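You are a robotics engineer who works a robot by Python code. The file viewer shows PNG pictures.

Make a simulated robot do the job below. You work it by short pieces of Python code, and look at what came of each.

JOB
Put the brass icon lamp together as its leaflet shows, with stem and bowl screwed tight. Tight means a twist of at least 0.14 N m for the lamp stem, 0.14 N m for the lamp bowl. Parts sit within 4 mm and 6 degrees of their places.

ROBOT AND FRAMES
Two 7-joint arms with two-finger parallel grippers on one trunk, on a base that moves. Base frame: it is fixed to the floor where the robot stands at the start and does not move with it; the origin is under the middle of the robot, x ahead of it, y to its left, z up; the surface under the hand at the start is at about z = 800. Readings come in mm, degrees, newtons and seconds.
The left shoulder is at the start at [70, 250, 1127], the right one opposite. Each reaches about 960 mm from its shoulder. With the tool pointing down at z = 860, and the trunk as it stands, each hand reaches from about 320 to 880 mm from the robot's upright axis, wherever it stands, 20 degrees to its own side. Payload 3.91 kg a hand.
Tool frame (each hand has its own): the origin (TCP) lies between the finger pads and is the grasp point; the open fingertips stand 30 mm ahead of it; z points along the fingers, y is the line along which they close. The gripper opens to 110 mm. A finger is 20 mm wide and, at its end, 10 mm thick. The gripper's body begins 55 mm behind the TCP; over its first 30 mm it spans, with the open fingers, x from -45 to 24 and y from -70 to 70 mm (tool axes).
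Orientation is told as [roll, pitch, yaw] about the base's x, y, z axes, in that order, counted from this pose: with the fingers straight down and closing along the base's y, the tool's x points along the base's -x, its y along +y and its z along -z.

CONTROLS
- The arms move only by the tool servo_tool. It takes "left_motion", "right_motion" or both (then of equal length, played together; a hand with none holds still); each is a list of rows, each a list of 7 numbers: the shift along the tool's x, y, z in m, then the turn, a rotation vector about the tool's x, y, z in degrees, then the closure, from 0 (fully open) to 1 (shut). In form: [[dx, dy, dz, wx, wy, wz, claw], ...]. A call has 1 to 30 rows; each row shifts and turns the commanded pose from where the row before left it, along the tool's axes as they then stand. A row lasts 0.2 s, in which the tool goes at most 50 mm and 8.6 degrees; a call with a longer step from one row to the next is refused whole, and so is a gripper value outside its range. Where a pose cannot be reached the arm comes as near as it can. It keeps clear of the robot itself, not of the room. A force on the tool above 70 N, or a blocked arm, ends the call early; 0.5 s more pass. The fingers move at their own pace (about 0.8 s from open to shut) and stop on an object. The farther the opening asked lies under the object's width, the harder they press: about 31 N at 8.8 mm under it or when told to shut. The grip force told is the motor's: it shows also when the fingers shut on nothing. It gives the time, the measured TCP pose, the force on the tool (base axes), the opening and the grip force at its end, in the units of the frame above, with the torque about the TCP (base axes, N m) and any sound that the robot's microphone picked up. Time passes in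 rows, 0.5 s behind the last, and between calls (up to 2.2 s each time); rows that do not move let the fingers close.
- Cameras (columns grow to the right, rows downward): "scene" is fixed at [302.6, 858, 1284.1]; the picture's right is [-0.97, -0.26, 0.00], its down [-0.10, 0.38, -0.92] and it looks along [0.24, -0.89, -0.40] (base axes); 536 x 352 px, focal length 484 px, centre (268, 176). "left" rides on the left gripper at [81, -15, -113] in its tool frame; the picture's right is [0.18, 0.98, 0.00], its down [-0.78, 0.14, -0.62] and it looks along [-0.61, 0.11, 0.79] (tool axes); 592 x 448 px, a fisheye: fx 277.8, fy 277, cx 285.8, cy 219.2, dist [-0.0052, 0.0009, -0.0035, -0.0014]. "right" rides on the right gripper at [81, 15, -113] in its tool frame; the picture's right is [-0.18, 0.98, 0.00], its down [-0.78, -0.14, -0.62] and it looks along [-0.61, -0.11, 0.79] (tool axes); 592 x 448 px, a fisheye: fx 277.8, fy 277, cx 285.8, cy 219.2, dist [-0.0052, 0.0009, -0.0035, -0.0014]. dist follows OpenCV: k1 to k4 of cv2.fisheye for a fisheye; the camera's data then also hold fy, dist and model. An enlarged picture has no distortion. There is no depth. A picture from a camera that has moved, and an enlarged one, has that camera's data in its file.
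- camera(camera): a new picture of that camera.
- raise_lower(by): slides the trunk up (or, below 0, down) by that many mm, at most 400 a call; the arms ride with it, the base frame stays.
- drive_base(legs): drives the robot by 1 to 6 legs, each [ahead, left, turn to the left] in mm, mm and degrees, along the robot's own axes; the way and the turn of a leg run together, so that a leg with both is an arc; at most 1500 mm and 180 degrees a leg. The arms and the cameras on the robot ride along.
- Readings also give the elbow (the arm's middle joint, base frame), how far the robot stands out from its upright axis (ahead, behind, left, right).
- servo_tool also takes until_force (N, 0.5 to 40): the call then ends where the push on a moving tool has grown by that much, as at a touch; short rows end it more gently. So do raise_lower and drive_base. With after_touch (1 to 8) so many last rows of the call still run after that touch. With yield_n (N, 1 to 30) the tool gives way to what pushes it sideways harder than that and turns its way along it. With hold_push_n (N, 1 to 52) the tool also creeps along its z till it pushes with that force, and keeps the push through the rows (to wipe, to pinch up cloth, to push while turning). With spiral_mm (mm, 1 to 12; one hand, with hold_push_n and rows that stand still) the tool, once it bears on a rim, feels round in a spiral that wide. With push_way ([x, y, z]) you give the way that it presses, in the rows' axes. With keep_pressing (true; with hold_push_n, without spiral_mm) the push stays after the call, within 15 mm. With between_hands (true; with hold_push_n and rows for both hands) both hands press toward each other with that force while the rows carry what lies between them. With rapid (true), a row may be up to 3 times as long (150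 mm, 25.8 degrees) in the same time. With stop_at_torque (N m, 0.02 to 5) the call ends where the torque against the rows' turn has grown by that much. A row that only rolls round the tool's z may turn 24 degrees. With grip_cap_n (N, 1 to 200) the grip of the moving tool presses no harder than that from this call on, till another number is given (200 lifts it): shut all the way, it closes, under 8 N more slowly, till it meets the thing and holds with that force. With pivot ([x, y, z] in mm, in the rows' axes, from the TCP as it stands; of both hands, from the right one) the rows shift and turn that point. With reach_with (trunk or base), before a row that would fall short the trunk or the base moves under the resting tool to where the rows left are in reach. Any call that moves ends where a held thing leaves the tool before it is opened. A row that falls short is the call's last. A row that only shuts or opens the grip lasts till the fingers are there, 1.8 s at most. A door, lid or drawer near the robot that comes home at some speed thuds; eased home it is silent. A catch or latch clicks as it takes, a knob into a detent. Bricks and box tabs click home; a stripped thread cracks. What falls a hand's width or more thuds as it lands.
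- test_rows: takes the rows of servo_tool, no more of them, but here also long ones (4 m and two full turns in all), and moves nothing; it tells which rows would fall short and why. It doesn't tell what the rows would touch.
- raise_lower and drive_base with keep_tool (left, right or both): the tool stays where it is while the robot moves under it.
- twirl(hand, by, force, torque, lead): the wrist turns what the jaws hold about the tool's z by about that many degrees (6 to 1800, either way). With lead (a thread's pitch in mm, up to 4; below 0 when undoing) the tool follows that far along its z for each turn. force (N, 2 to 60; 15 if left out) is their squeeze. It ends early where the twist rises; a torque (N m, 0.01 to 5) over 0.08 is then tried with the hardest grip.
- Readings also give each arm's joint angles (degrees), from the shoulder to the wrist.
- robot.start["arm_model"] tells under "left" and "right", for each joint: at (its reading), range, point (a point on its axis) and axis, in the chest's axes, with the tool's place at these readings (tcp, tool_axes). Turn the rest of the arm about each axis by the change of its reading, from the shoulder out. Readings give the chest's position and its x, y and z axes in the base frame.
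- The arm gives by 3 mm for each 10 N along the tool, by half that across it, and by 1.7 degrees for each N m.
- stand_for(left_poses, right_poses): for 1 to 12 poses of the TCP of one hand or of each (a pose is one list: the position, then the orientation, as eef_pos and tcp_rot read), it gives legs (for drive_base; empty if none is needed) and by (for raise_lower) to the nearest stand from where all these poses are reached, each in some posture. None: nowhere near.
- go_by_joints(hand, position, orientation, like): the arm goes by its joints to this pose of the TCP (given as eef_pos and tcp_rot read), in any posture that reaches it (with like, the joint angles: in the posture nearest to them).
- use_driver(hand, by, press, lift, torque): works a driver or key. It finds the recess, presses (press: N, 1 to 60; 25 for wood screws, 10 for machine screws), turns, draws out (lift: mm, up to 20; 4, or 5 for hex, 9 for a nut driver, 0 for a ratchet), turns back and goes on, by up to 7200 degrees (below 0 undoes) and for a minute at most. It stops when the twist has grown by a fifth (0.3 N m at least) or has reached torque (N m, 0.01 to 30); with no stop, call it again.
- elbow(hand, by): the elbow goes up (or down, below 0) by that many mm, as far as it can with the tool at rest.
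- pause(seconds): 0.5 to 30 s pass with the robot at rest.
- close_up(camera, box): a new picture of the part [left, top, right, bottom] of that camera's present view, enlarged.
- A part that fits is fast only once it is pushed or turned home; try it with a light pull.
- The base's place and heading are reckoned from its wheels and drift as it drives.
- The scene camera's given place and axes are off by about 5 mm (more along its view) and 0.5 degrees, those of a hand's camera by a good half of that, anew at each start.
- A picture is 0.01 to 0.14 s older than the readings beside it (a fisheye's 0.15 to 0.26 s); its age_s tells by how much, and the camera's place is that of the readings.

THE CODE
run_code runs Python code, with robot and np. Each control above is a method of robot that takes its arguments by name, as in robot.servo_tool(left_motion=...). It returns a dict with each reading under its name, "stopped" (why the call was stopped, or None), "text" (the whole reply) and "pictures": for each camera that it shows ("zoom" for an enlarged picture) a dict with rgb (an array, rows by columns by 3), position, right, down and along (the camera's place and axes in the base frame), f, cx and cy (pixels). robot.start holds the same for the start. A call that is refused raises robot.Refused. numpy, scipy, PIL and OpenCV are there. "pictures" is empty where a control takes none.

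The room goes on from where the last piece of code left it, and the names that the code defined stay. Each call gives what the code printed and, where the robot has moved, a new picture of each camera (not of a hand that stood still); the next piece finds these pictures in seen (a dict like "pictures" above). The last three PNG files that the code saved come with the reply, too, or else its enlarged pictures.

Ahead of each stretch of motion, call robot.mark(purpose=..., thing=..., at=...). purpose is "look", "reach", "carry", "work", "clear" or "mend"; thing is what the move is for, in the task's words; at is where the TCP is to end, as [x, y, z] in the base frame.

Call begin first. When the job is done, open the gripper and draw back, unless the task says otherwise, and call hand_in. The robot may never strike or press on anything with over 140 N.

Request:
begin()

```text
The code runs in /workdir/runs/start0.
time_s: 0.0
left_eef_pos: [378.3, 386.9, 1126.2]
left_tcp_rot: [0.0, 0.1, -0.1]
left_contact_force: [0.5, -0.1, 0.2]
left_wrist_torque: [0.02, 0.0, 0.0]
left_gripper_width: 110.2
left_grip_force: 0.0
left_joint angles: [101.0, 79.0, -66.8, 126.4, 113.3, -115.2, 53.2]
left_elbow: [161.1, 640.4, 1153.8]
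right_eef_pos: [554.8, -37.0, 1142.4]
right_tcp_rot: [-0.1, 0.2, 0.0]
right_contact_force: [0.4, 0.2, -0.5]
right_wrist_torque: [-0.03, 0.02, 0.02]
right_gripper_width: 110.0
right_grip_force: 0.1
right_joint angles: [95.9, 18.3, -66.2, 91.9, -83.0, 115.2, -103.7]
right_elbow: [455.9, -357.5, 1172.4]
trunk travel left (down, up): [-562.0, 378.0]
robot x, y, heading: [4.6, 4.2, 0.1]
stands out: [603.0, 290.0, 717.0, 436.0]
chest position: [3.6, 1.0, 1126.9]
chest axes: [[1.0, 0.0, -0.0034], [0.0, 1.0, -0.0014], [0.0034, 0.0014, 1.0]]
at 0 s; pictures: scene, right, left
```

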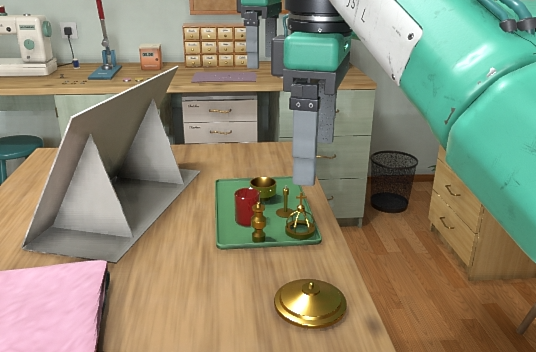

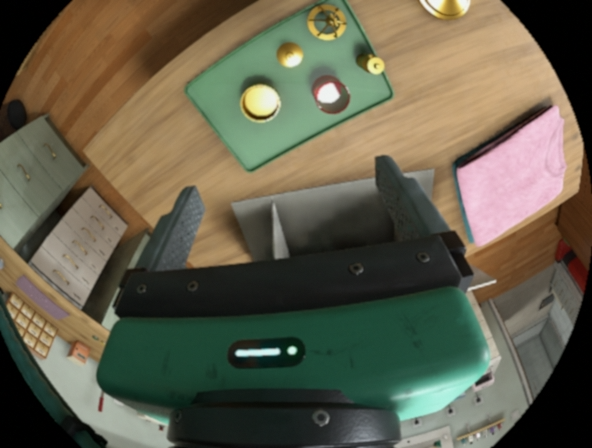

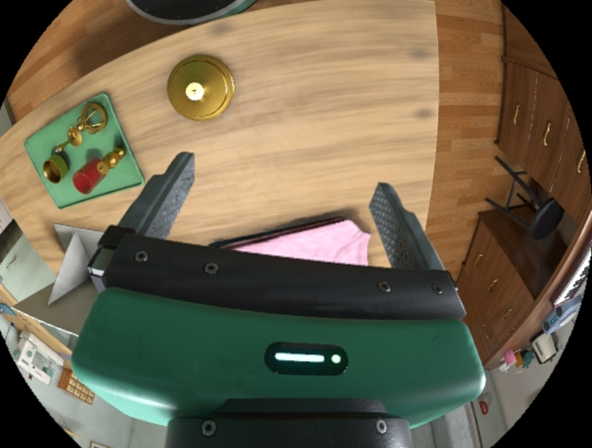

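```python
import numpy as np, cv2
from PIL import Image
print(robot.start.keys())
for k,v in robot.start['pictures'].items():
    print(k,{a:b for a,b in v.items() if a!='rgb'})
print(robot.start['arm_model'])
r=robot.close_up(camera='scene',box=[200,160,340,260])
print(r['text'])
print({a:(b if a!='rgb' else b.shape) for a,b in r['pictures']['zoom'].items()})
Z1=r['pictures']['zoom']
r=robot.close_up(camera='right',box=[200,0,420,170])
Z2=r['pictures']['zoom']
r=robot.close_up(camera='scene',box=[0,50,220,270])
Z3=r['pictures']['zoom']
```

```text
dict_keys(['stopped', 'text', 'time_s', 'left_eef_pos', 'left_tcp_rot', 'left_contact_force', 'left_wrist_torque', 'left_gripper_width', 'left_grip_force', 'left_joint angles', 'left_elbow', 'right_eef_pos', 'right_tcp_rot', 'right_contact_force', 'right_wrist_torque', 'right_gripper_width', 'right_grip_force', 'right_joint angles', 'right_elbow', 'trunk travel left (down, up)', 'robot x, y, heading', 'stands out', 'chest position', 'chest axes', 'pictures', 'arm_model'])
scene {'position': array([ 302.6,  858. , 1284.1]), 'right': array([-0.9651, -0.262 ,  0.    ]), 'down': array([-0.1044,  0.3846, -0.9171]), 'along': array([ 0.2403, -0.8851, -0.3986]), 'f': 483.6, 'cx': 268.0, 'cy': 176.0, 'age_s': 0.039}
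right {'position': array([ 474.1,  -23.3, 1255.1]), 'right': array([ 0.1791,  0.9839, -0.0017]), 'down': array([ 0.7768, -0.1403,  0.614 ]), 'along': array([ 0.6037, -0.1113, -0.7893]), 'f': 277.8, 'cx': 285.8, 'cy': 219.2, 'fy': 277.0, 'dist': array([-0.0052,  0.0009, -0.0035, -0.0014]), 'model': 'fisheye', 'age_s': 0.153}
left {'position': array([ 298.1,  371.7, 1239.2]), 'right': array([-0.1793,  0.9838, -0.0014]), 'down': array([0.7752, 0.1422, 0.6156]), 'along': array([ 0.6058,  0.1093, -0.788 ]), 'f': 277.8, 'cx': 285.8, 'cy': 219.2, 'fy': 277.0, 'dist': array([-0.0052,  0.0009, -0.0035, -0.0014]), 'model': 'fisheye', 'age_s': 0.221}
{'left': {'at': [100.96, 78.97, -66.84, 126.38, 113.32, -115.24, 53.16], 'range': [[-66.0, 170.0], [-23.0, 147.0], [-147.0, 147.0], [2.0, 144.0], [-164.0, 164.0], [-115.0, 115.0], [-172.0, 172.0]], 'point': [[66.1, 172.8, 0.8], [66.1, 248.4, 0.9], [88.7, 366.2, 5.5], [157.4, 637.5, 27.5], [234.0, 565.4, 85.4], [369.9, 383.1, 193.1], [370.3, 383.2, 138.1]], 'axis': [[0.0, -1.0, -0.0014], [-0.1934, -0.0014, 0.9811], [-0.1878, -0.9815, -0.0384], [0.5565, -0.0741, -0.8275], [-0.5402, 0.7245, -0.4282], [-0.8, -0.6, -0.0059], [-0.0059, -0.002, 1.0]], 'slides': [False, False, False, False, False, False, False], 'tcp': [371.1, 383.5, 3.1], 'tool_axes': [[-1.0, -0.0005, -0.0059], [-0.0006, 1.0, 0.002], [0.0059, 0.002, -1.0]]}, 'right': {'at': [95.9, 18.31, -66.25, 91.91, -83.04, 115.2, -103.67], 'range': [[-66.0, 170.0], [-23.0, 147.0], [-147.0, 147.0], [2.0, 144.0], [-164.0, 164.0], [-115.0, 115.0], [-172.0, 172.0]], 'point': [[66.1, -176.0, 0.3], [66.1, -251.6, 0.2], [179.4, -289.3, 12.3], [448.6, -359.9, 49.0], [492.7, -261.6, 102.0], [545.9, -40.6, 209.9], [546.2, -40.5, 154.9]], 'axis': [[0.0, -1.0, -0.0014], [0.1062, 0.0014, -0.9943], [0.944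, -0.3142, 0.1004], [-0.223, -0.3836, 0.8962], [0.2115, 0.8784, 0.4286], [-0.9716, 0.2365, -0.0053], [0.0058, 0.0017, -1.0]], 'slides': [False, False, False, False, False, False, False], 'tcp': [547.0, -40.2, 19.9], 'tool_axes': [[-1.0, 0.0002, -0.0058], [0.0002, 1.0, 0.0017], [0.0058, 0.0017, -1.0]]}}
3.52 times; it has an f, cx and cy of its own
{'position': array([ 302.6,  858. , 1284.1]), 'right': array([-0.9651, -0.262 ,  0.    ]), 'down': array([-0.1044,  0.3846, -0.9171]), 'along': array([ 0.2403, -0.8851, -0.3986]), 'f': 1702.1, 'cx': 261.0, 'cy': 56.3, 'age_s': 0.039, 'rgb': (352, 536, 3)}
at 0 s; pictures: 002_zoom.png, 003_zoom.png, 004_zoom.png
```

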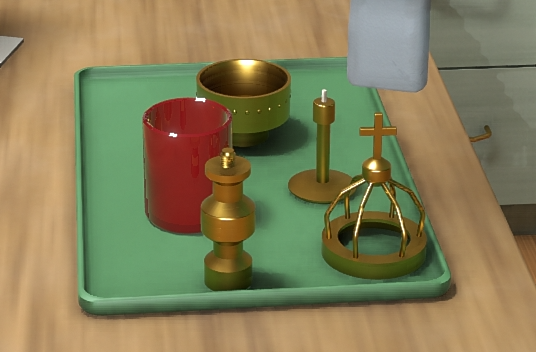

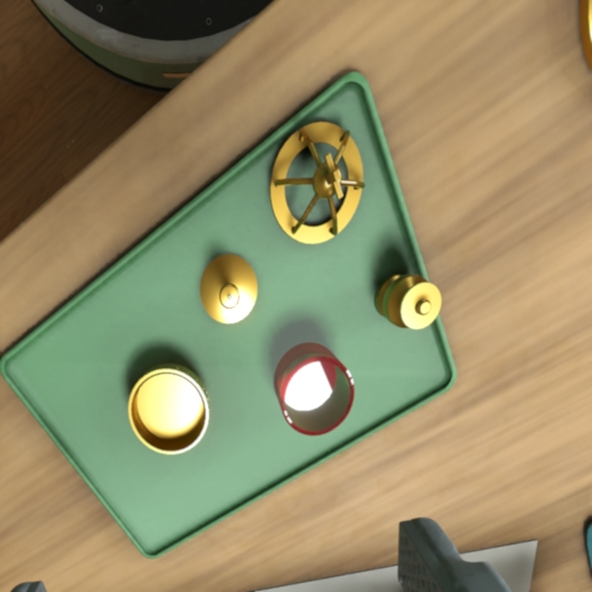

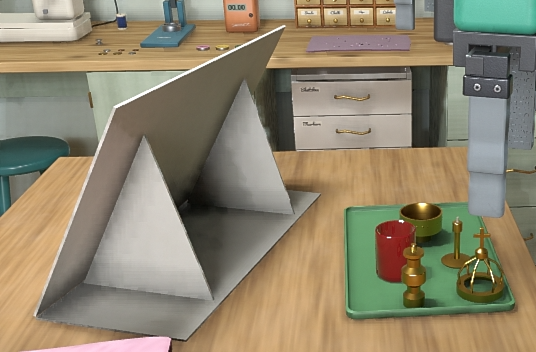

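```python
from scipy.spatial.transform import Rotation as Rot
from scipy.optimize import least_squares
np.set_printoptions(precision=2,suppress=True)
def ray(p,u,v):
    x=(u-p['cx'])/p['f']; y=(v-p['cy'])/p.get('fy',p['f'])
    if p.get('model')=='fisheye':
        td=np.hypot(x,y); th=td; k=p['dist']
        for _ in range(20):
            th=td/(1+k[0]*th**2+k[1]*th**4+k[2]*th**6+k[3]*th**8)
        s=np.sin(th)/max(td,1e-9); d=np.array([x*s,y*s,np.cos(th)])
    else: d=np.array([x,y,1.0])
    w=d[0]*np.array(p['right'])+d[1]*np.array(p['down'])+d[2]*np.array(p['along'])
    return np.array(p['position'],float),w/np.linalg.norm(w)
def proj(p,X):
    X=np.atleast_2d(np.array(X,float))-p['position']
    a=X@np.array(p['right']);b=X@np.array(p['down']);c=X@np.array(p['along'])
    if p.get('model')=='fisheye':
        r=np.hypot(a,b);th=np.arctan2(r,c);k=p['dist']
        td=th*(1+k[0]*th**2+k[1]*th**4+k[2]*th**6+k[3]*th**8)
        x=a/np.maximum(r,1e-9)*td;y=b/np.maximum(r,1e-9)*td
    else: x=a/c;y=b/c
    return np.stack([p['cx']+p['f']*x,p['cy']+p.get('fy',p['f'])*y],1)
def onz(p,u,v,z):
    o,d=ray(p,u,v); return o+d*(z-o[2])/d[2]
def tri(*obs):
    A=np.zeros((3,3));b=np.zeros(3);R=[]
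    for p,u,v in obs:
        o,d=ray(p,u,v);M=np.eye(3)-np.outer(d,d);A+=M;b+=M@o;R.append((o,M))
    X=np.linalg.solve(A,b)
    return X,[round(float(np.linalg.norm(M@(X-o))),1) for o,M in R]
S0=robot.start['pictures']
print('stem top',tri((Z1,229,151),(Z2,424,307)))
print('wick top',tri((Z1,324,91),(Z2,229,295)))
print('cross top',tri((Z1,379,114),(Z2,335,176)))
print('bowl rim',tri((Z1,243,77),(Z2,168,411)))
print('glass rim',tri((Z1,187,117),(Z2,318,396)))
print('tray corners',tri((Z1,450,285),(Z2,357,74)),tri((Z1,82,300),(Z2,454,383)),tri((Z1,78,69),(Z2,149,556)))
print('stand base', [onz(Z3,u,v,802) for u,v in [(35,317),(186,339),(320,193)]])
print('stand base', [onz(S0['right'],u,v,802) for u,v in [(434,170),(232,203)]])
r=robot.close_up(camera='left',box=[150,40,250,140]);Z4=r['pictures']['zoom']
r=robot.close_up(camera='scene',box=[265,270,355,335]);Z5=r['pictures']['zoom']
r=robot.close_up(camera='left',box=[20,85,150,215]);Z6=r['pictures']['zoom']
```

```text
stem top (array([528.32,  89.79, 881.86]), [0.3, 0.3])
wick top (array([503.03, -23.47, 869.4 ]), [0.8, 0.8])
cross top (array([459.45,  39.05, 888.76]), [0.6, 0.6])
bowl rim (array([566.97, -78.87, 846.53]), [1.7, 1.7])
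glass rim (array([570.8 ,  26.45, 866.87]), [1.1, 1.1])
tray corners (array([413.  ,  67.85, 805.79]), [1.3, 1.3]) (array([594.75, 137.76, 808.26]), [1.2, 1.2]) (array([ 696.97, -131.24,  813.39]), [3.4, 3.4])
stand base [array([947.29, 232.73, 802.  ]), array([753.07, 227.26, 802.  ]), array([ 770.76, -200.19,  802.  ])]
stand base [array([750.12, 227.95, 802.  ]), array([ 760.91, -185.91,  802.  ])]
at 0 s; pictures: 005_zoom.png, 006_zoom.png, 007_zoom.png
```

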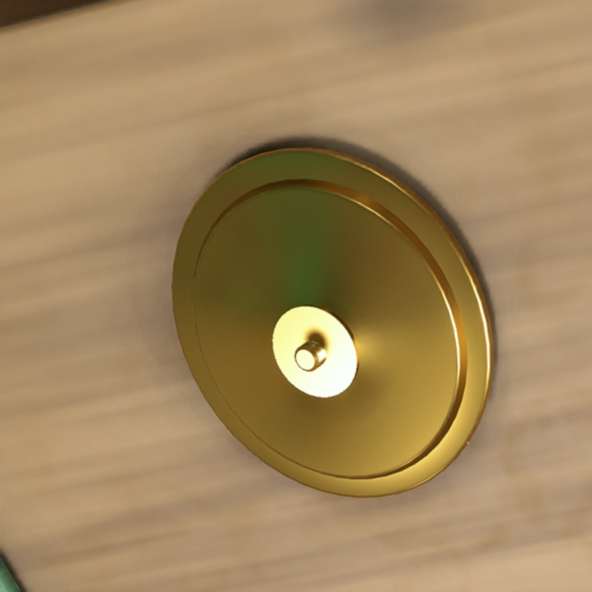

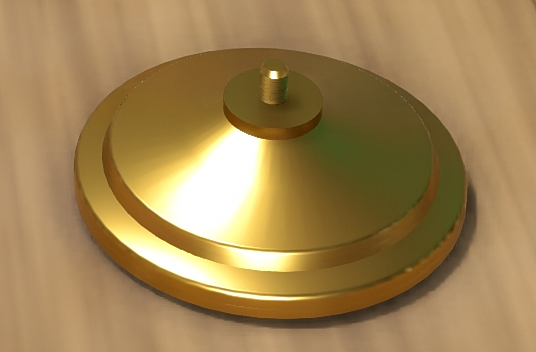

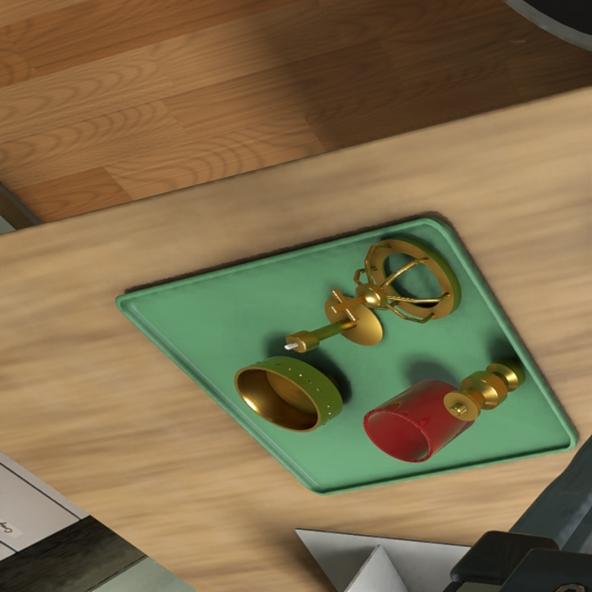

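```python
def ony(p,u,v,y):
    o,d=ray(p,u,v); return o+d*(y-o[1])/d[1]
print(ony(Z3,115,106,230),ony(Z3,285,26,-190),ony(Z3,35,317,232))
print('stud top',tri((Z4,305,358),(Z5,274,65)))
print('collar',tri((Z4,315,352),(Z5,273,98)))
print(tri((S0['scene'],72,116),(S0['right'],494,282)))
# table edges
for u,v in [(394,351),(330,195),(305,143),(37,149),(0,192)]: print(onz(S0['scene'],u,v,800))
for u,v in [(435,2),(438,100),(428,220),(250,10),(100,50)]: print(onz(S0['left'],u,v,800))
for u,v in [(83,150),(583,160),(500,0),(160,230)]: print(onz(S0['right'],u,v,800))
print('cloth',[onz(S0['right'],u,v,815) for u,v in [(455,160),(556,106),(563,190),(478,244)]])
```

```text
[ 792.49  230.   1067.3 ] [ 805.63 -190.   1068.02] [948.04 232.   801.44]
stud top (array([398.41, 250.94, 842.14]), [1.0, 1.0])
collar (array([398.46, 251.05, 831.05]), [0.8, 0.8])
(array([ 792.44,  227.35, 1063.98]), [3.3, 3.3])
[270.17 318.42 800.  ]
[ 427.87 -148.42  800.  ]
[ 552.68 -483.85  800.  ]
[1287.98 -230.92  800.  ]
[1173.51   37.31  800.  ]
[168.04 584.7  800.  ]
[331.85 643.3  800.  ]
[581.3 742.  800. ]
[264.73 312.14 800.  ]
[331.97  55.53 800.  ]
[ 562.98 -476.27  800.  ]
[760.68 801.9  800.  ]
[395.92 383.53 800.  ]
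[ 801.68 -379.4   800.  ]
cloth [array([724.46, 268.12, 815.  ]), array([602.27, 565.16, 815.  ]), array([846.87, 704.85, 815.  ]), array([982.66, 398.79, 815.  ])]
at 0 s; pictures: none, as the robot has not moved
```

```python
R0=np.diag([-1.,1,-1])
def Rof(rpy): return Rot.from_euler('xyz',rpy,degrees=True).as_matrix()@R0
def rpyof(R): return Rot.from_matrix(R@R0).as_euler('xyz',degrees=True)
ST=dict(robot.start)
def upd(r):
    for k,v in r.items():
        if k not in('pictures','text'): ST[k]=v
    return r
def pose(h): return np.array(ST[h+'_eef_pos'],float),Rof(ST[h+'_tcp_rot'])
def show(r,hs=('right',)):
    print('t',r.get('time_s'),'stopped:',r.get('stopped'))
    for h in hs:
        print(h,{k:r.get(h+'_'+k) for k in('eef_pos','tcp_rot','contact_force','wrist_torque','gripper_width','grip_force','joint angles','elbow')})
    for l in r['text'].split('\n'):
        if not l.startswith(('left_','right_','time_s','trunk','robot x','stands','chest')): print('  >',l)
CL={'left':0.0,'right':0.0}
def claw(w): return float(np.clip(1-w/110.,0,1))
def rows_from(poses,p,R):
    rows=[]
    for q,Q,c in poses:
        d=R.T@(q-p)/1000; w=Rot.from_matrix(R.T@Q).as_rotvec(degrees=True)
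        rows.append([*map(float,d),*map(float,w),float(c)]); p,R=q,Q
    return rows
def plan(h,wps,vmax=45,wmax=8.0,blend=30,n=None,start=None):
    # wps: list of (pos, R, claw); rounded corners, eased speed
    p,R=pose(h) if start is None else start[:2]
    c=CL[h] if start is None else start[2]
    P=[p];Q=[R];C=[c]
    for w in wps:
        P.append(np.array(w[0],float));Q.append(Q[-1] if w[1] is None else w[1]);C.append(C[-1] if w[2] is None else w[2])
    dp=[];dq=[];dc=[]
    for i in range(len(P)-1):
        rv=Rot.from_matrix(Q[i].T@Q[i+1]).as_rotvec()
        L=max(np.linalg.norm(P[i+1]-P[i]),np.degrees(np.linalg.norm(rv))*vmax/wmax,1)
        m=int(np.ceil(L))
        for t in np.arange(m)/m:
            dp.append(P[i]+(P[i+1]-P[i])*t);dq.append(Rot.from_matrix(Q[i]@Rot.from_rotvec(rv*t).as_matrix()).as_quat());dc.append(C[i]+(C[i+1]-C[i])*t)
    dp.append(P[-1]);dq.append(Rot.from_matrix(Q[-1]).as_quat());dc.append(C[-1])
    dp=np.array(dp);dq=np.array(dq);dc=np.array(dc)
    for i in range(1,len(dq)):
        if dq[i]@dq[i-1]<0:dq[i]*=-1
    N=len(dp);sp=dp.copy();sq=dq.copy()
    for i in range(N):
        k=min(blend,i,N-1-i); sp[i]=dp[i-k:i+k+1].mean(0); sq[i]=dq[i-k:i+k+1].mean(0)
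    def prof(n):
        v=np.array([min(1,(i+1)/3.,(n-i)/3.5) for i in range(n)]);return v
    if n is None:
        n=1
        while prof(n).sum()*vmax<N-1:n+=1
    v=prof(n);s=np.cumsum(v)/v.sum()*(N-1)
    out=[]
    for x in s:
        i=min(int(x),N-2);t=x-i
        out.append((sp[i]*(1-t)+sp[i+1]*t,Rot.from_quat(sq[i]*(1-t)+sq[i+1]*t).as_matrix(),float(np.clip(dc[i]*(1-t)+dc[i+1]*t,0,1))))
    return rows_from(out,p,R)
def run(h,rows,**kw):
    for i in range(0,len(rows),30):
        r=upd(robot.servo_tool(**{h+'_motion':rows[i:i+30]},**kw))
        CL[h]=rows[i:i+30][-1][6]
        if r['stopped']:break
    return r
def camat(h,p,R):
    c=S0[h];p0=np.array(robot.start[h+'_eef_pos']);Q=Rof(robot.start[h+'_tcp_rot'])
    d=dict(c);T=R@Q.T
    d['position']=np.array(p)+T@(c['position']-p0)
    for k in('right','down','along'):d[k]=T@c[k]
    return d
panel=np.array([[948,232,802],[960,-190,802],[805,-190,1068],[792,230,1067]],float)
edge=np.concatenate([np.linspace(panel[i],panel[(i+1)%4],30) for i in range(4)])
ims=[]
def tilt(yaw,fw): return Rot.from_euler('y',-fw,degrees=True).as_matrix()@Rof([0,0,yaw])
for p,yaw,fw in [((880,80,1200),-90,5),((880,30,1200),-120,10),((880,0,1180),-140,10),((860,-10,1180),-165,10)]:
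    R=tilt(yaw,fw);c=camat('right',p,R)
    im=S0['right']['rgb'].copy()
    for u,v in proj(c,edge):cv2.circle(im,(int(u),int(v)),2,(255,0,0),-1)
    ims.append(im)
    d=c['position']-panel.mean(0)
    rows=plan('right',[(p,R,None)])
    print(p,yaw,c['position'],d@[.866,0,.5]/np.linalg.norm(d),len(rows))
    print(robot.test_rows(right_motion=rows)['text'])
Image.fromarray(np.vstack([np.hstack(ims[:2]),np.hstack(ims[2:])])).save('sim.png')
```

```text
(880, 80, 1200) -90 [ 883.65  161.09 1313.19] 0.48449834202466524 14
right hand would fall short: row 9, 10, 11, 12, 13, 14 (row 9: the arm is stretched; short by 20.0 mm and 5.0 degrees; no clear posture reaches the last pose from here; it does with the base 200.0 mm ahead and 0.0 to the left and the trunk moved by 150.0; with reach_with the robot looks for a place from which the rows are in reach)
(880, 30, 1200) -120 [ 911.92   93.48 1319.8 ] 0.5677328649893376 18
right hand would fall short: row 13, 14, 15, 16, 17, 18 (row 13: the arm is stretched; short by 22.0 mm and 7.0 degrees; no clear posture reaches the last pose from here; it does with the base 200.0 mm ahead and 0.0 to the left; with reach_with the robot looks for a place from which the rows are in reach)
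(880, 0, 1180) -140 [ 930.2    41.78 1303.03] 0.619231448792399 20
right hand would fall short: row 15, 16, 17, 18, 19, 20 (row 15: joint 4 at its end (1 is at the shoulder); short by 16.0 mm and 7.0 degrees; no clear posture reaches the last pose from here; it does with the base 200.0 mm ahead and 0.0 to the left; with reach_with the robot looks for a place from which the rows are in reach)
(860, -10, 1180) -165 [ 921.06   -2.06 1304.94] 0.5993394258050766 23
right hand would fall short: row 18, 19, 20, 21, 22, 23 (row 18: joint 4 at its end (1 is at the shoulder); short by 4.0 mm and 1.0 degrees; no clear posture reaches the last pose from here; it does with the base 100.0 mm ahead and 0.0 to the left and the trunk moved by 150.0; with reach_with the robot looks for a place from which the rows are in reach)
at 0 s; pictures: scene, sim.png
```

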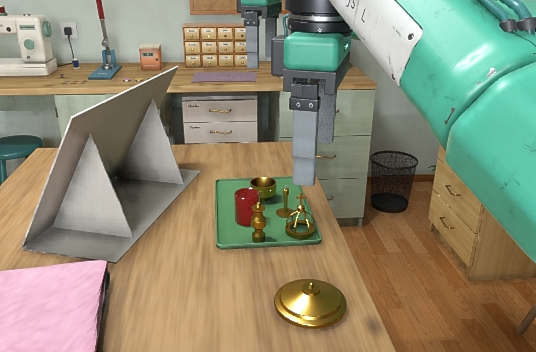

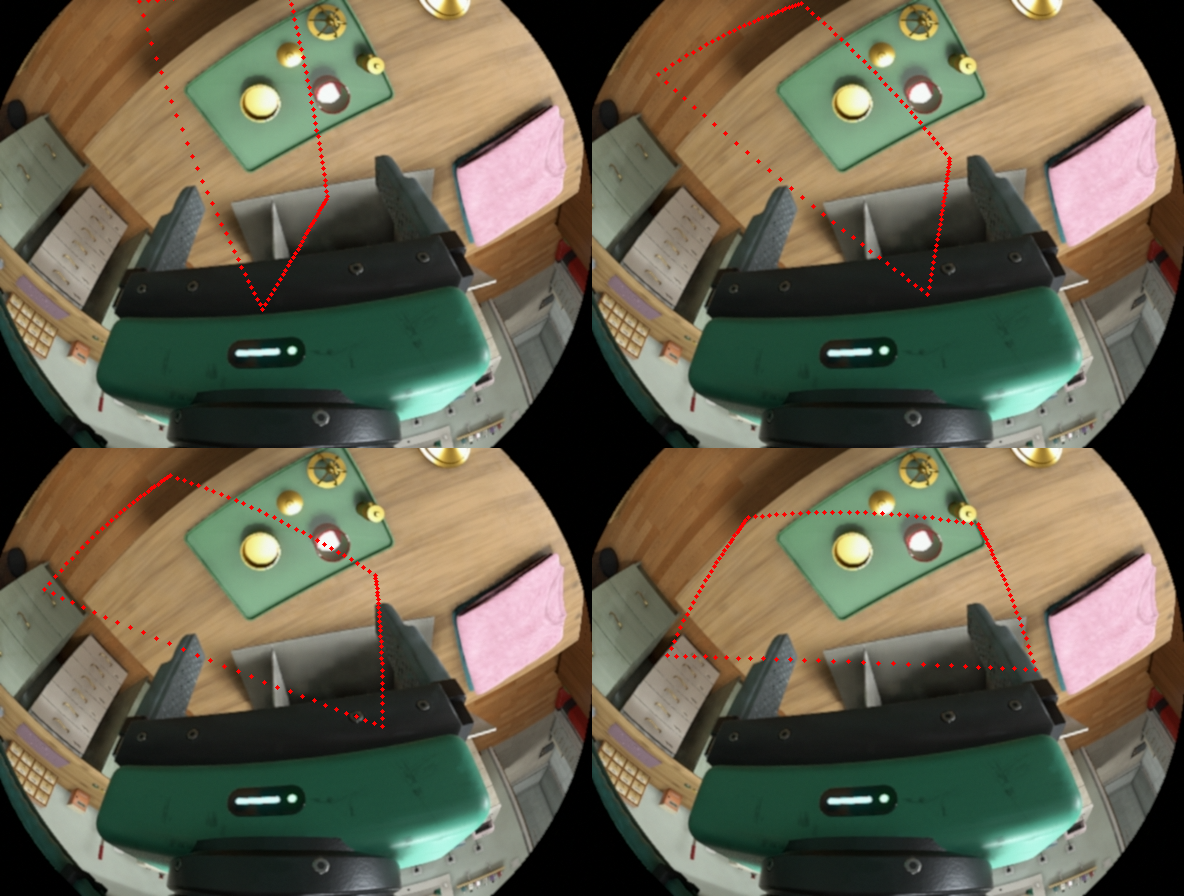

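```python
ims=[]
for p,yaw,fw in [((840,-30,1170),-165,10),((850,-40,1170),-165,14),((840,-10,1170),-150,12),((830,-30,1190),-165,10)]:
    R=tilt(yaw,fw);c=camat('right',p,R)
    im=S0['right']['rgb'].copy()
    for u,v in proj(c,edge):cv2.circle(im,(int(u),int(v)),2,(255,0,0),-1)
    ims.append(im)
    d=c['position']-panel.mean(0)
    rows=plan('right',[(p,R,None)])
    print(p,yaw,c['position'],d@[.866,0,.5]/np.linalg.norm(d),len(rows))
    print(robot.test_rows(right_motion=rows)['text'])
Image.fromarray(np.vstack([np.hstack(ims[:2]),np.hstack(ims[2:])])).save('sim.png')
```

```text
(840, -30, 1170) -165 [ 901.06  -22.06 1294.94] 0.5544806383763031 23
right hand would fall short: row 20, 21, 22, 23 (row 20: the arm is stretched; short by 9.0 mm and 4.0 degrees; the last pose is in reach with the trunk moved by 150.0 mm; with reach_with the robot looks for a place from which the rows are in reach)
(850, -40, 1170) -165 [ 902.19  -32.06 1298.9 ] 0.554557830174008 23
right hand would fall short: row 21, 22, 23 (row 21: the arm is stretched; short by 14.0 mm and 7.0 degrees; the last pose is in reach with the trunk moved by 100.0 mm; with reach_with the robot looks for a place from which the rows are in reach)
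(840, -10, 1170) -150 [ 891.92   18.85 1295.99] 0.5370558488324837 22
right hand would fall short: row 19, 20, 21, 22 (row 19: the arm is stretched; short by 6.0 mm and 3.0 degrees; the last pose is in reach with the trunk moved by 150.0 mm; with reach_with the robot looks for a place from which the rows are in reach)
(830, -30, 1190) -165 [ 891.06  -22.06 1314.94] 0.5300169117462532 23
right hand would fall short: row 20, 21, 22 (row 20: joint 4 at its end (1 is at the shoulder); short by 5.0 mm and 2.0 degrees; the last pose is in reach with the trunk moved by 100.0 mm; with reach_with the robot looks for a place from which the rows are in reach)
at 0 s; pictures: scene, sim.png
```

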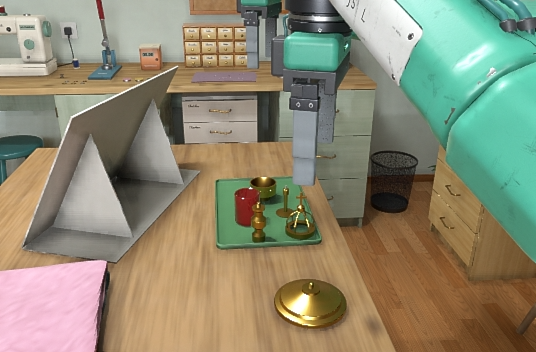

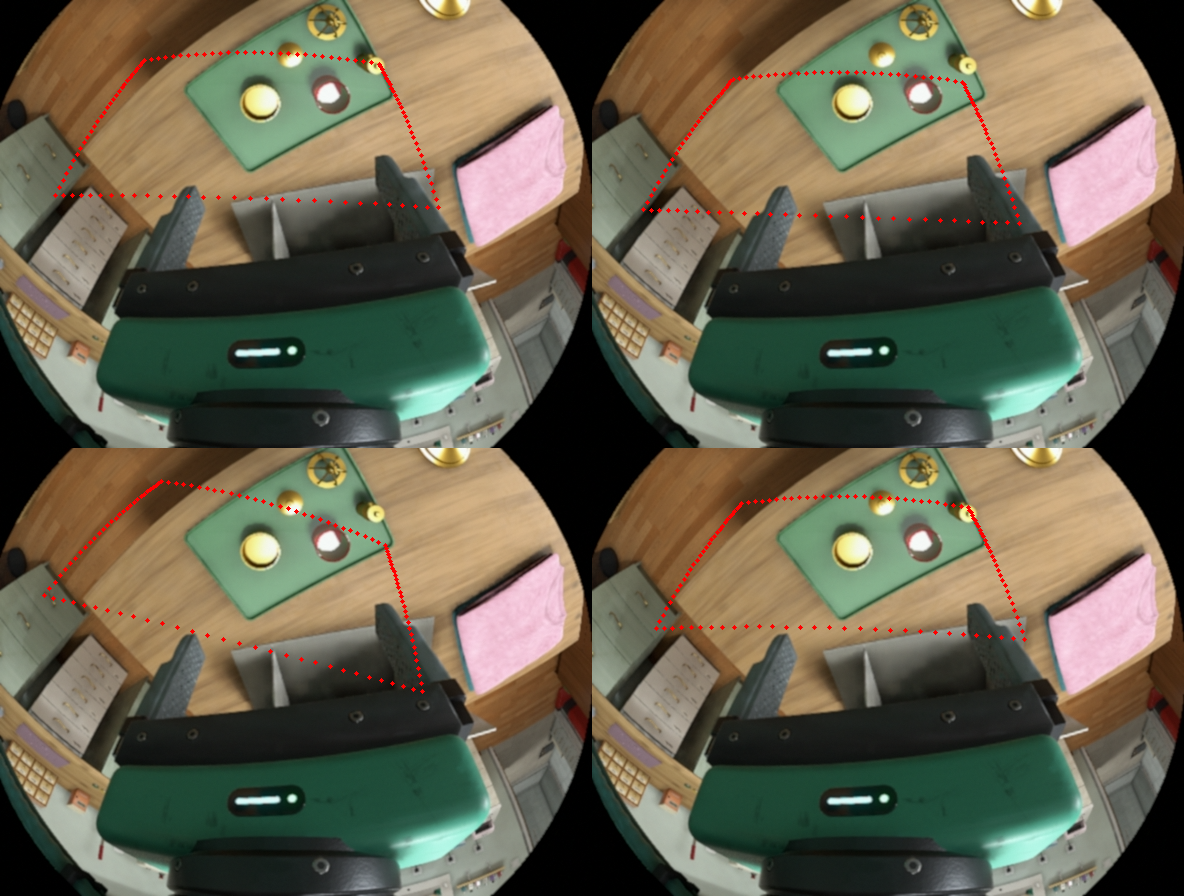

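```python
ims=[]
for p,yaw,fw in [((805,-40,1170),-165,12),((800,-30,1170),-150,12)]:
    R=tilt(yaw,fw);c=camat('right',p,R)
    im=S0['right']['rgb'].copy()
    for u,v in proj(c,edge):cv2.circle(im,(int(u),int(v)),2,(255,0,0),-1)
    ims.append(im)
    d=c['position']-panel.mean(0)
    rows=plan('right',[(p,R,None)])
    print(p,yaw,c['position'],d@[.866,0,.5]/np.linalg.norm(d),len(rows))
    print(robot.test_rows(right_motion=rows)['text'])
Image.fromarray(np.hstack(ims[:2])).save('sim.png')
```

```text
(805, -40, 1170) -165 [ 861.66  -32.06 1297.  ] 0.4599334241859033 23
every row is in reach
(800, -30, 1170) -150 [ 851.92   -1.15 1295.99] 0.4398904423194101 22
every row is in reach
at 0 s; pictures: scene, sim.png
```

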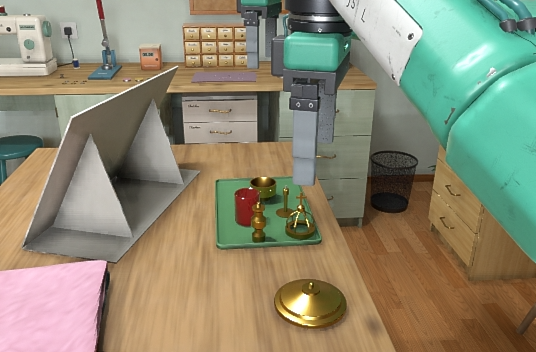

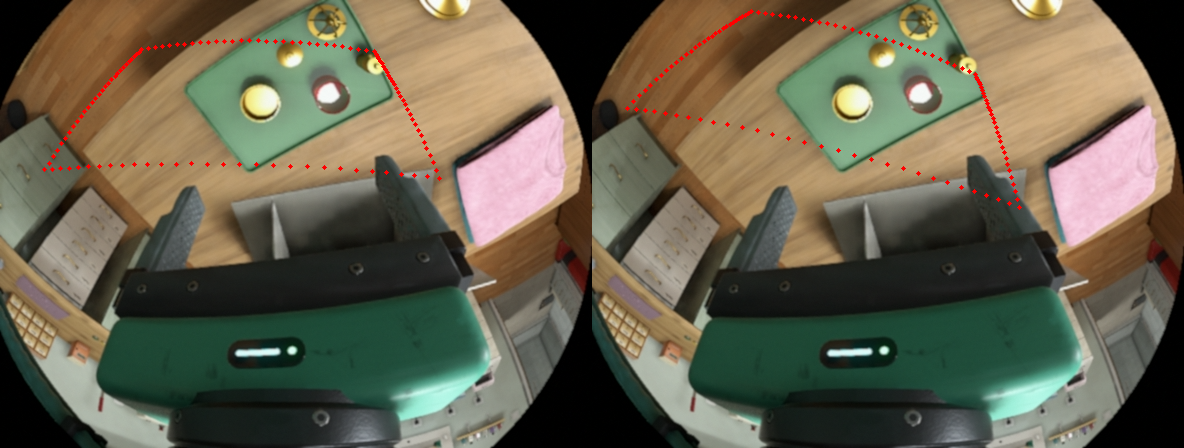

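```python
p=(805,-40,1170)
robot.mark(purpose='look',thing='leaflet',at=list(p))
r=run('right',plan('right',[(p,tilt(-160,12),None)]));show(r)
L0=robot.camera(camera='right')['pictures']['right']
def rectify(pics,W=1260,H=924):
    # viewer at +x looking to -x: right = +y
    a,b=np.meshgrid(np.linspace(-.03,1.03,W),np.linspace(-.03,1.03,H))
    X=(panel[2]*(1-a[...,None])+panel[3]*a[...,None])*(1-b[...,None])+(panel[1]*(1-a[...,None])+panel[0]*a[...,None])*b[...,None]
    out=np.zeros((H,W,3),np.uint8)
    for p in pics:
        uv=proj(p,X.reshape(-1,3)).reshape(H,W,2).astype(np.float32)
        im=cv2.remap(p['rgb'],uv[...,0],uv[...,1],cv2.INTER_CUBIC)
        h,w=p['rgb'].shape[:2];m=(uv[...,0]>2)&(uv[...,0]<w-3)&(uv[...,1]>2)&(uv[...,1]<h-3)
        out[m]=im[m]
    return out
LP=[L0]
for x in (30,130,230,330):
    for y in (20,105):
        LP.append(robot.close_up(camera='right',box=[x,y,x+115,y+115])['pictures']['zoom'])
Image.fromarray(rectify(LP)).save('leaf.png')
```

```text
t 5.8 stopped: None
right {'eef_pos': [802.2, -42.3, 1171.8], 'tcp_rot': [4.4, 11.3, -159.5], 'contact_force': [-0.4, -0.7, -0.4], 'wrist_torque': [0.02, 0.02, -0.01], 'gripper_width': 110.0, 'grip_force': 0.0, 'joint angles': [109.5, -1.6, -92.5, 29.9, -84.2, 94.9, 11.3], 'elbow': [448.2, -219.0, 1255.2]}
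  > right joints allow a turn about the tool's z of: [160.0, -180.0]
at 6 s; pictures: scene, right, leaf.png
```

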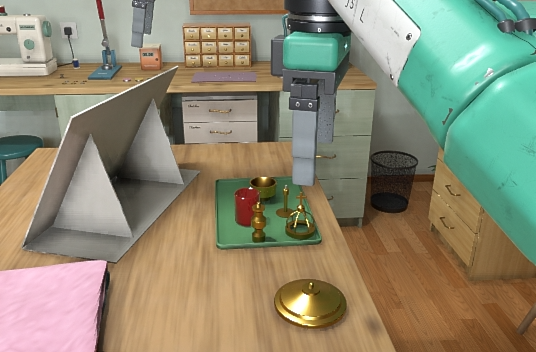

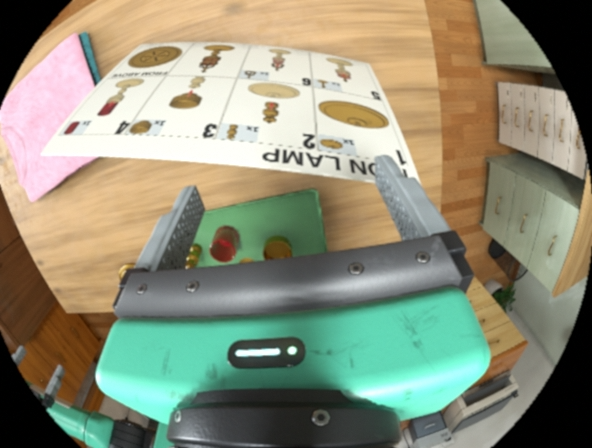

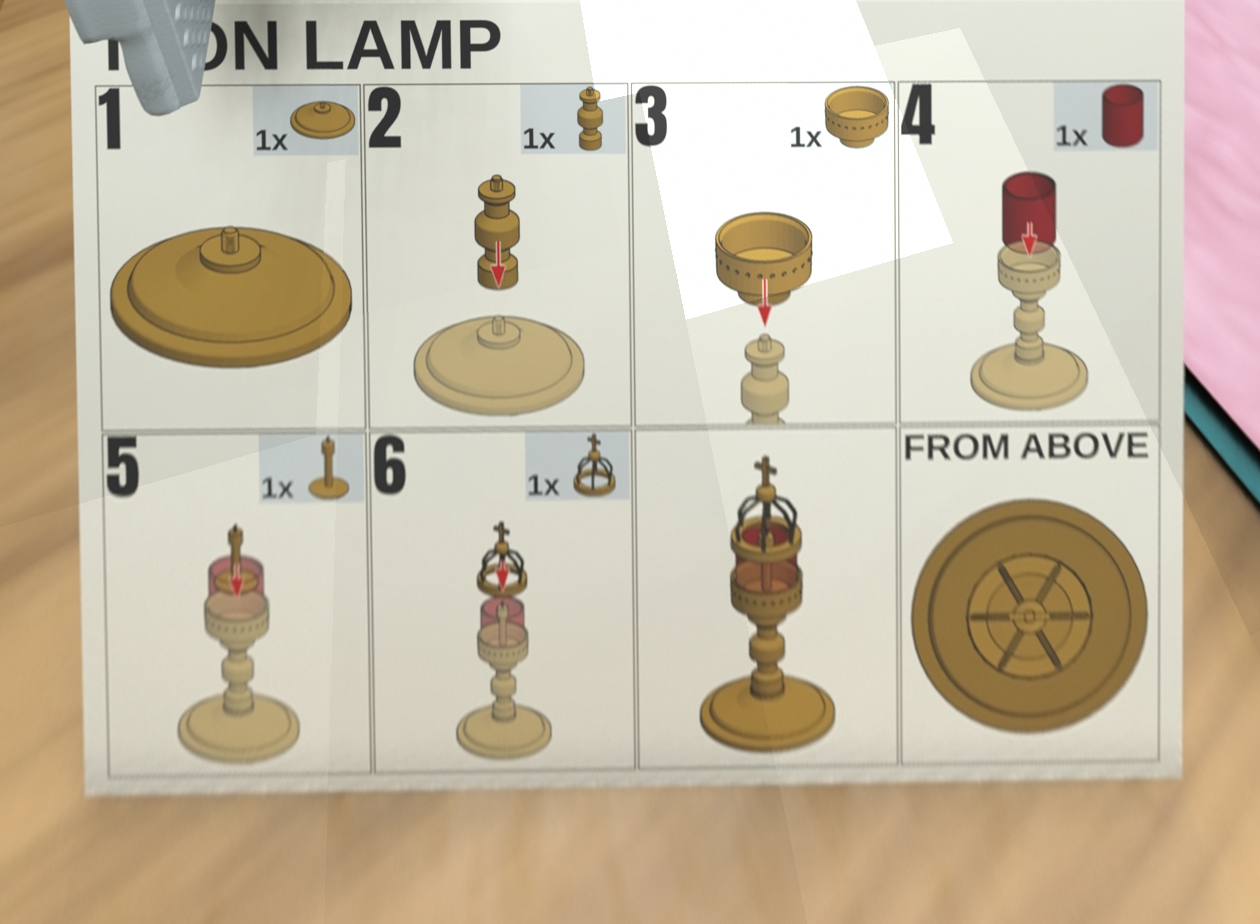

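```python
def zoom(cam,u,v,w,h=None):
    h=h or w
    return robot.close_up(camera=cam,box=[int(u-w/2),int(v-h/2),int(u+w/2),int(v+h/2)])['pictures']['zoom']
def up(im,k): return cv2.resize(im,None,fx=k,fy=k,interpolation=cv2.INTER_CUBIC)
SZ={}
for n,(u,v) in dict(stem=(259,222),bowl=(263,188),glass=(246,207),wick=(286,201),crown=(301,216)).items():
    SZ[n]=zoom('scene',u,v,84,56)
SZ['foot']=Z5
Image.fromarray(np.hstack([up(SZ[n]['rgb'][:,128:408],3) for n in('stem','crown')])).save('a.png')
Image.fromarray(np.hstack([up(SZ[n]['rgb'][:,168:368],3) for n in('bowl','glass','wick')])).save('b.png')
def rect2(p,x0,y0,x1,y1,k=3):
    a,b=np.meshgrid(-.03+1.06*np.linspace(x0,x1,(x1-x0)*k)/1259,-.03+1.06*np.linspace(y0,y1,(y1-y0)*k)/923)
    X=(panel[2]*(1-a[...,None])+panel[3]*a[...,None])*(1-b[...,None])+(panel[1]*(1-a[...,None])+panel[0]*a[...,None])*b[...,None]
    u,v=proj(p,X.reshape(-1,3).mean(0))[0]
    z=zoom('right',u,v,60)
    uv=proj(z,X.reshape(-1,3)).reshape(*a.shape,2).astype(np.float32)
    return cv2.remap(z['rgb'],uv[...,0],uv[...,1],cv2.INTER_CUBIC)
Image.fromarray(np.hstack([rect2(L0,x,430,x+180,770) for x in(170,450,680)])).save('c.png')
print({n:(p['f'],p['cx'],p['cy']) for n,p in SZ.items()})
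```

```text
{'stem': (3039.5, 324.6, -113.1), 'bowl': (3039.5, 299.4, 100.6), 'glass': (3039.5, 406.3, -18.9), 'wick': (3039.5, 154.9, 18.9), 'crown': (3039.5, 60.6, -75.4), 'foot': (2618.6, 40.6, -509.0)}
at 6 s; pictures: a.png, b.png, c.png
```

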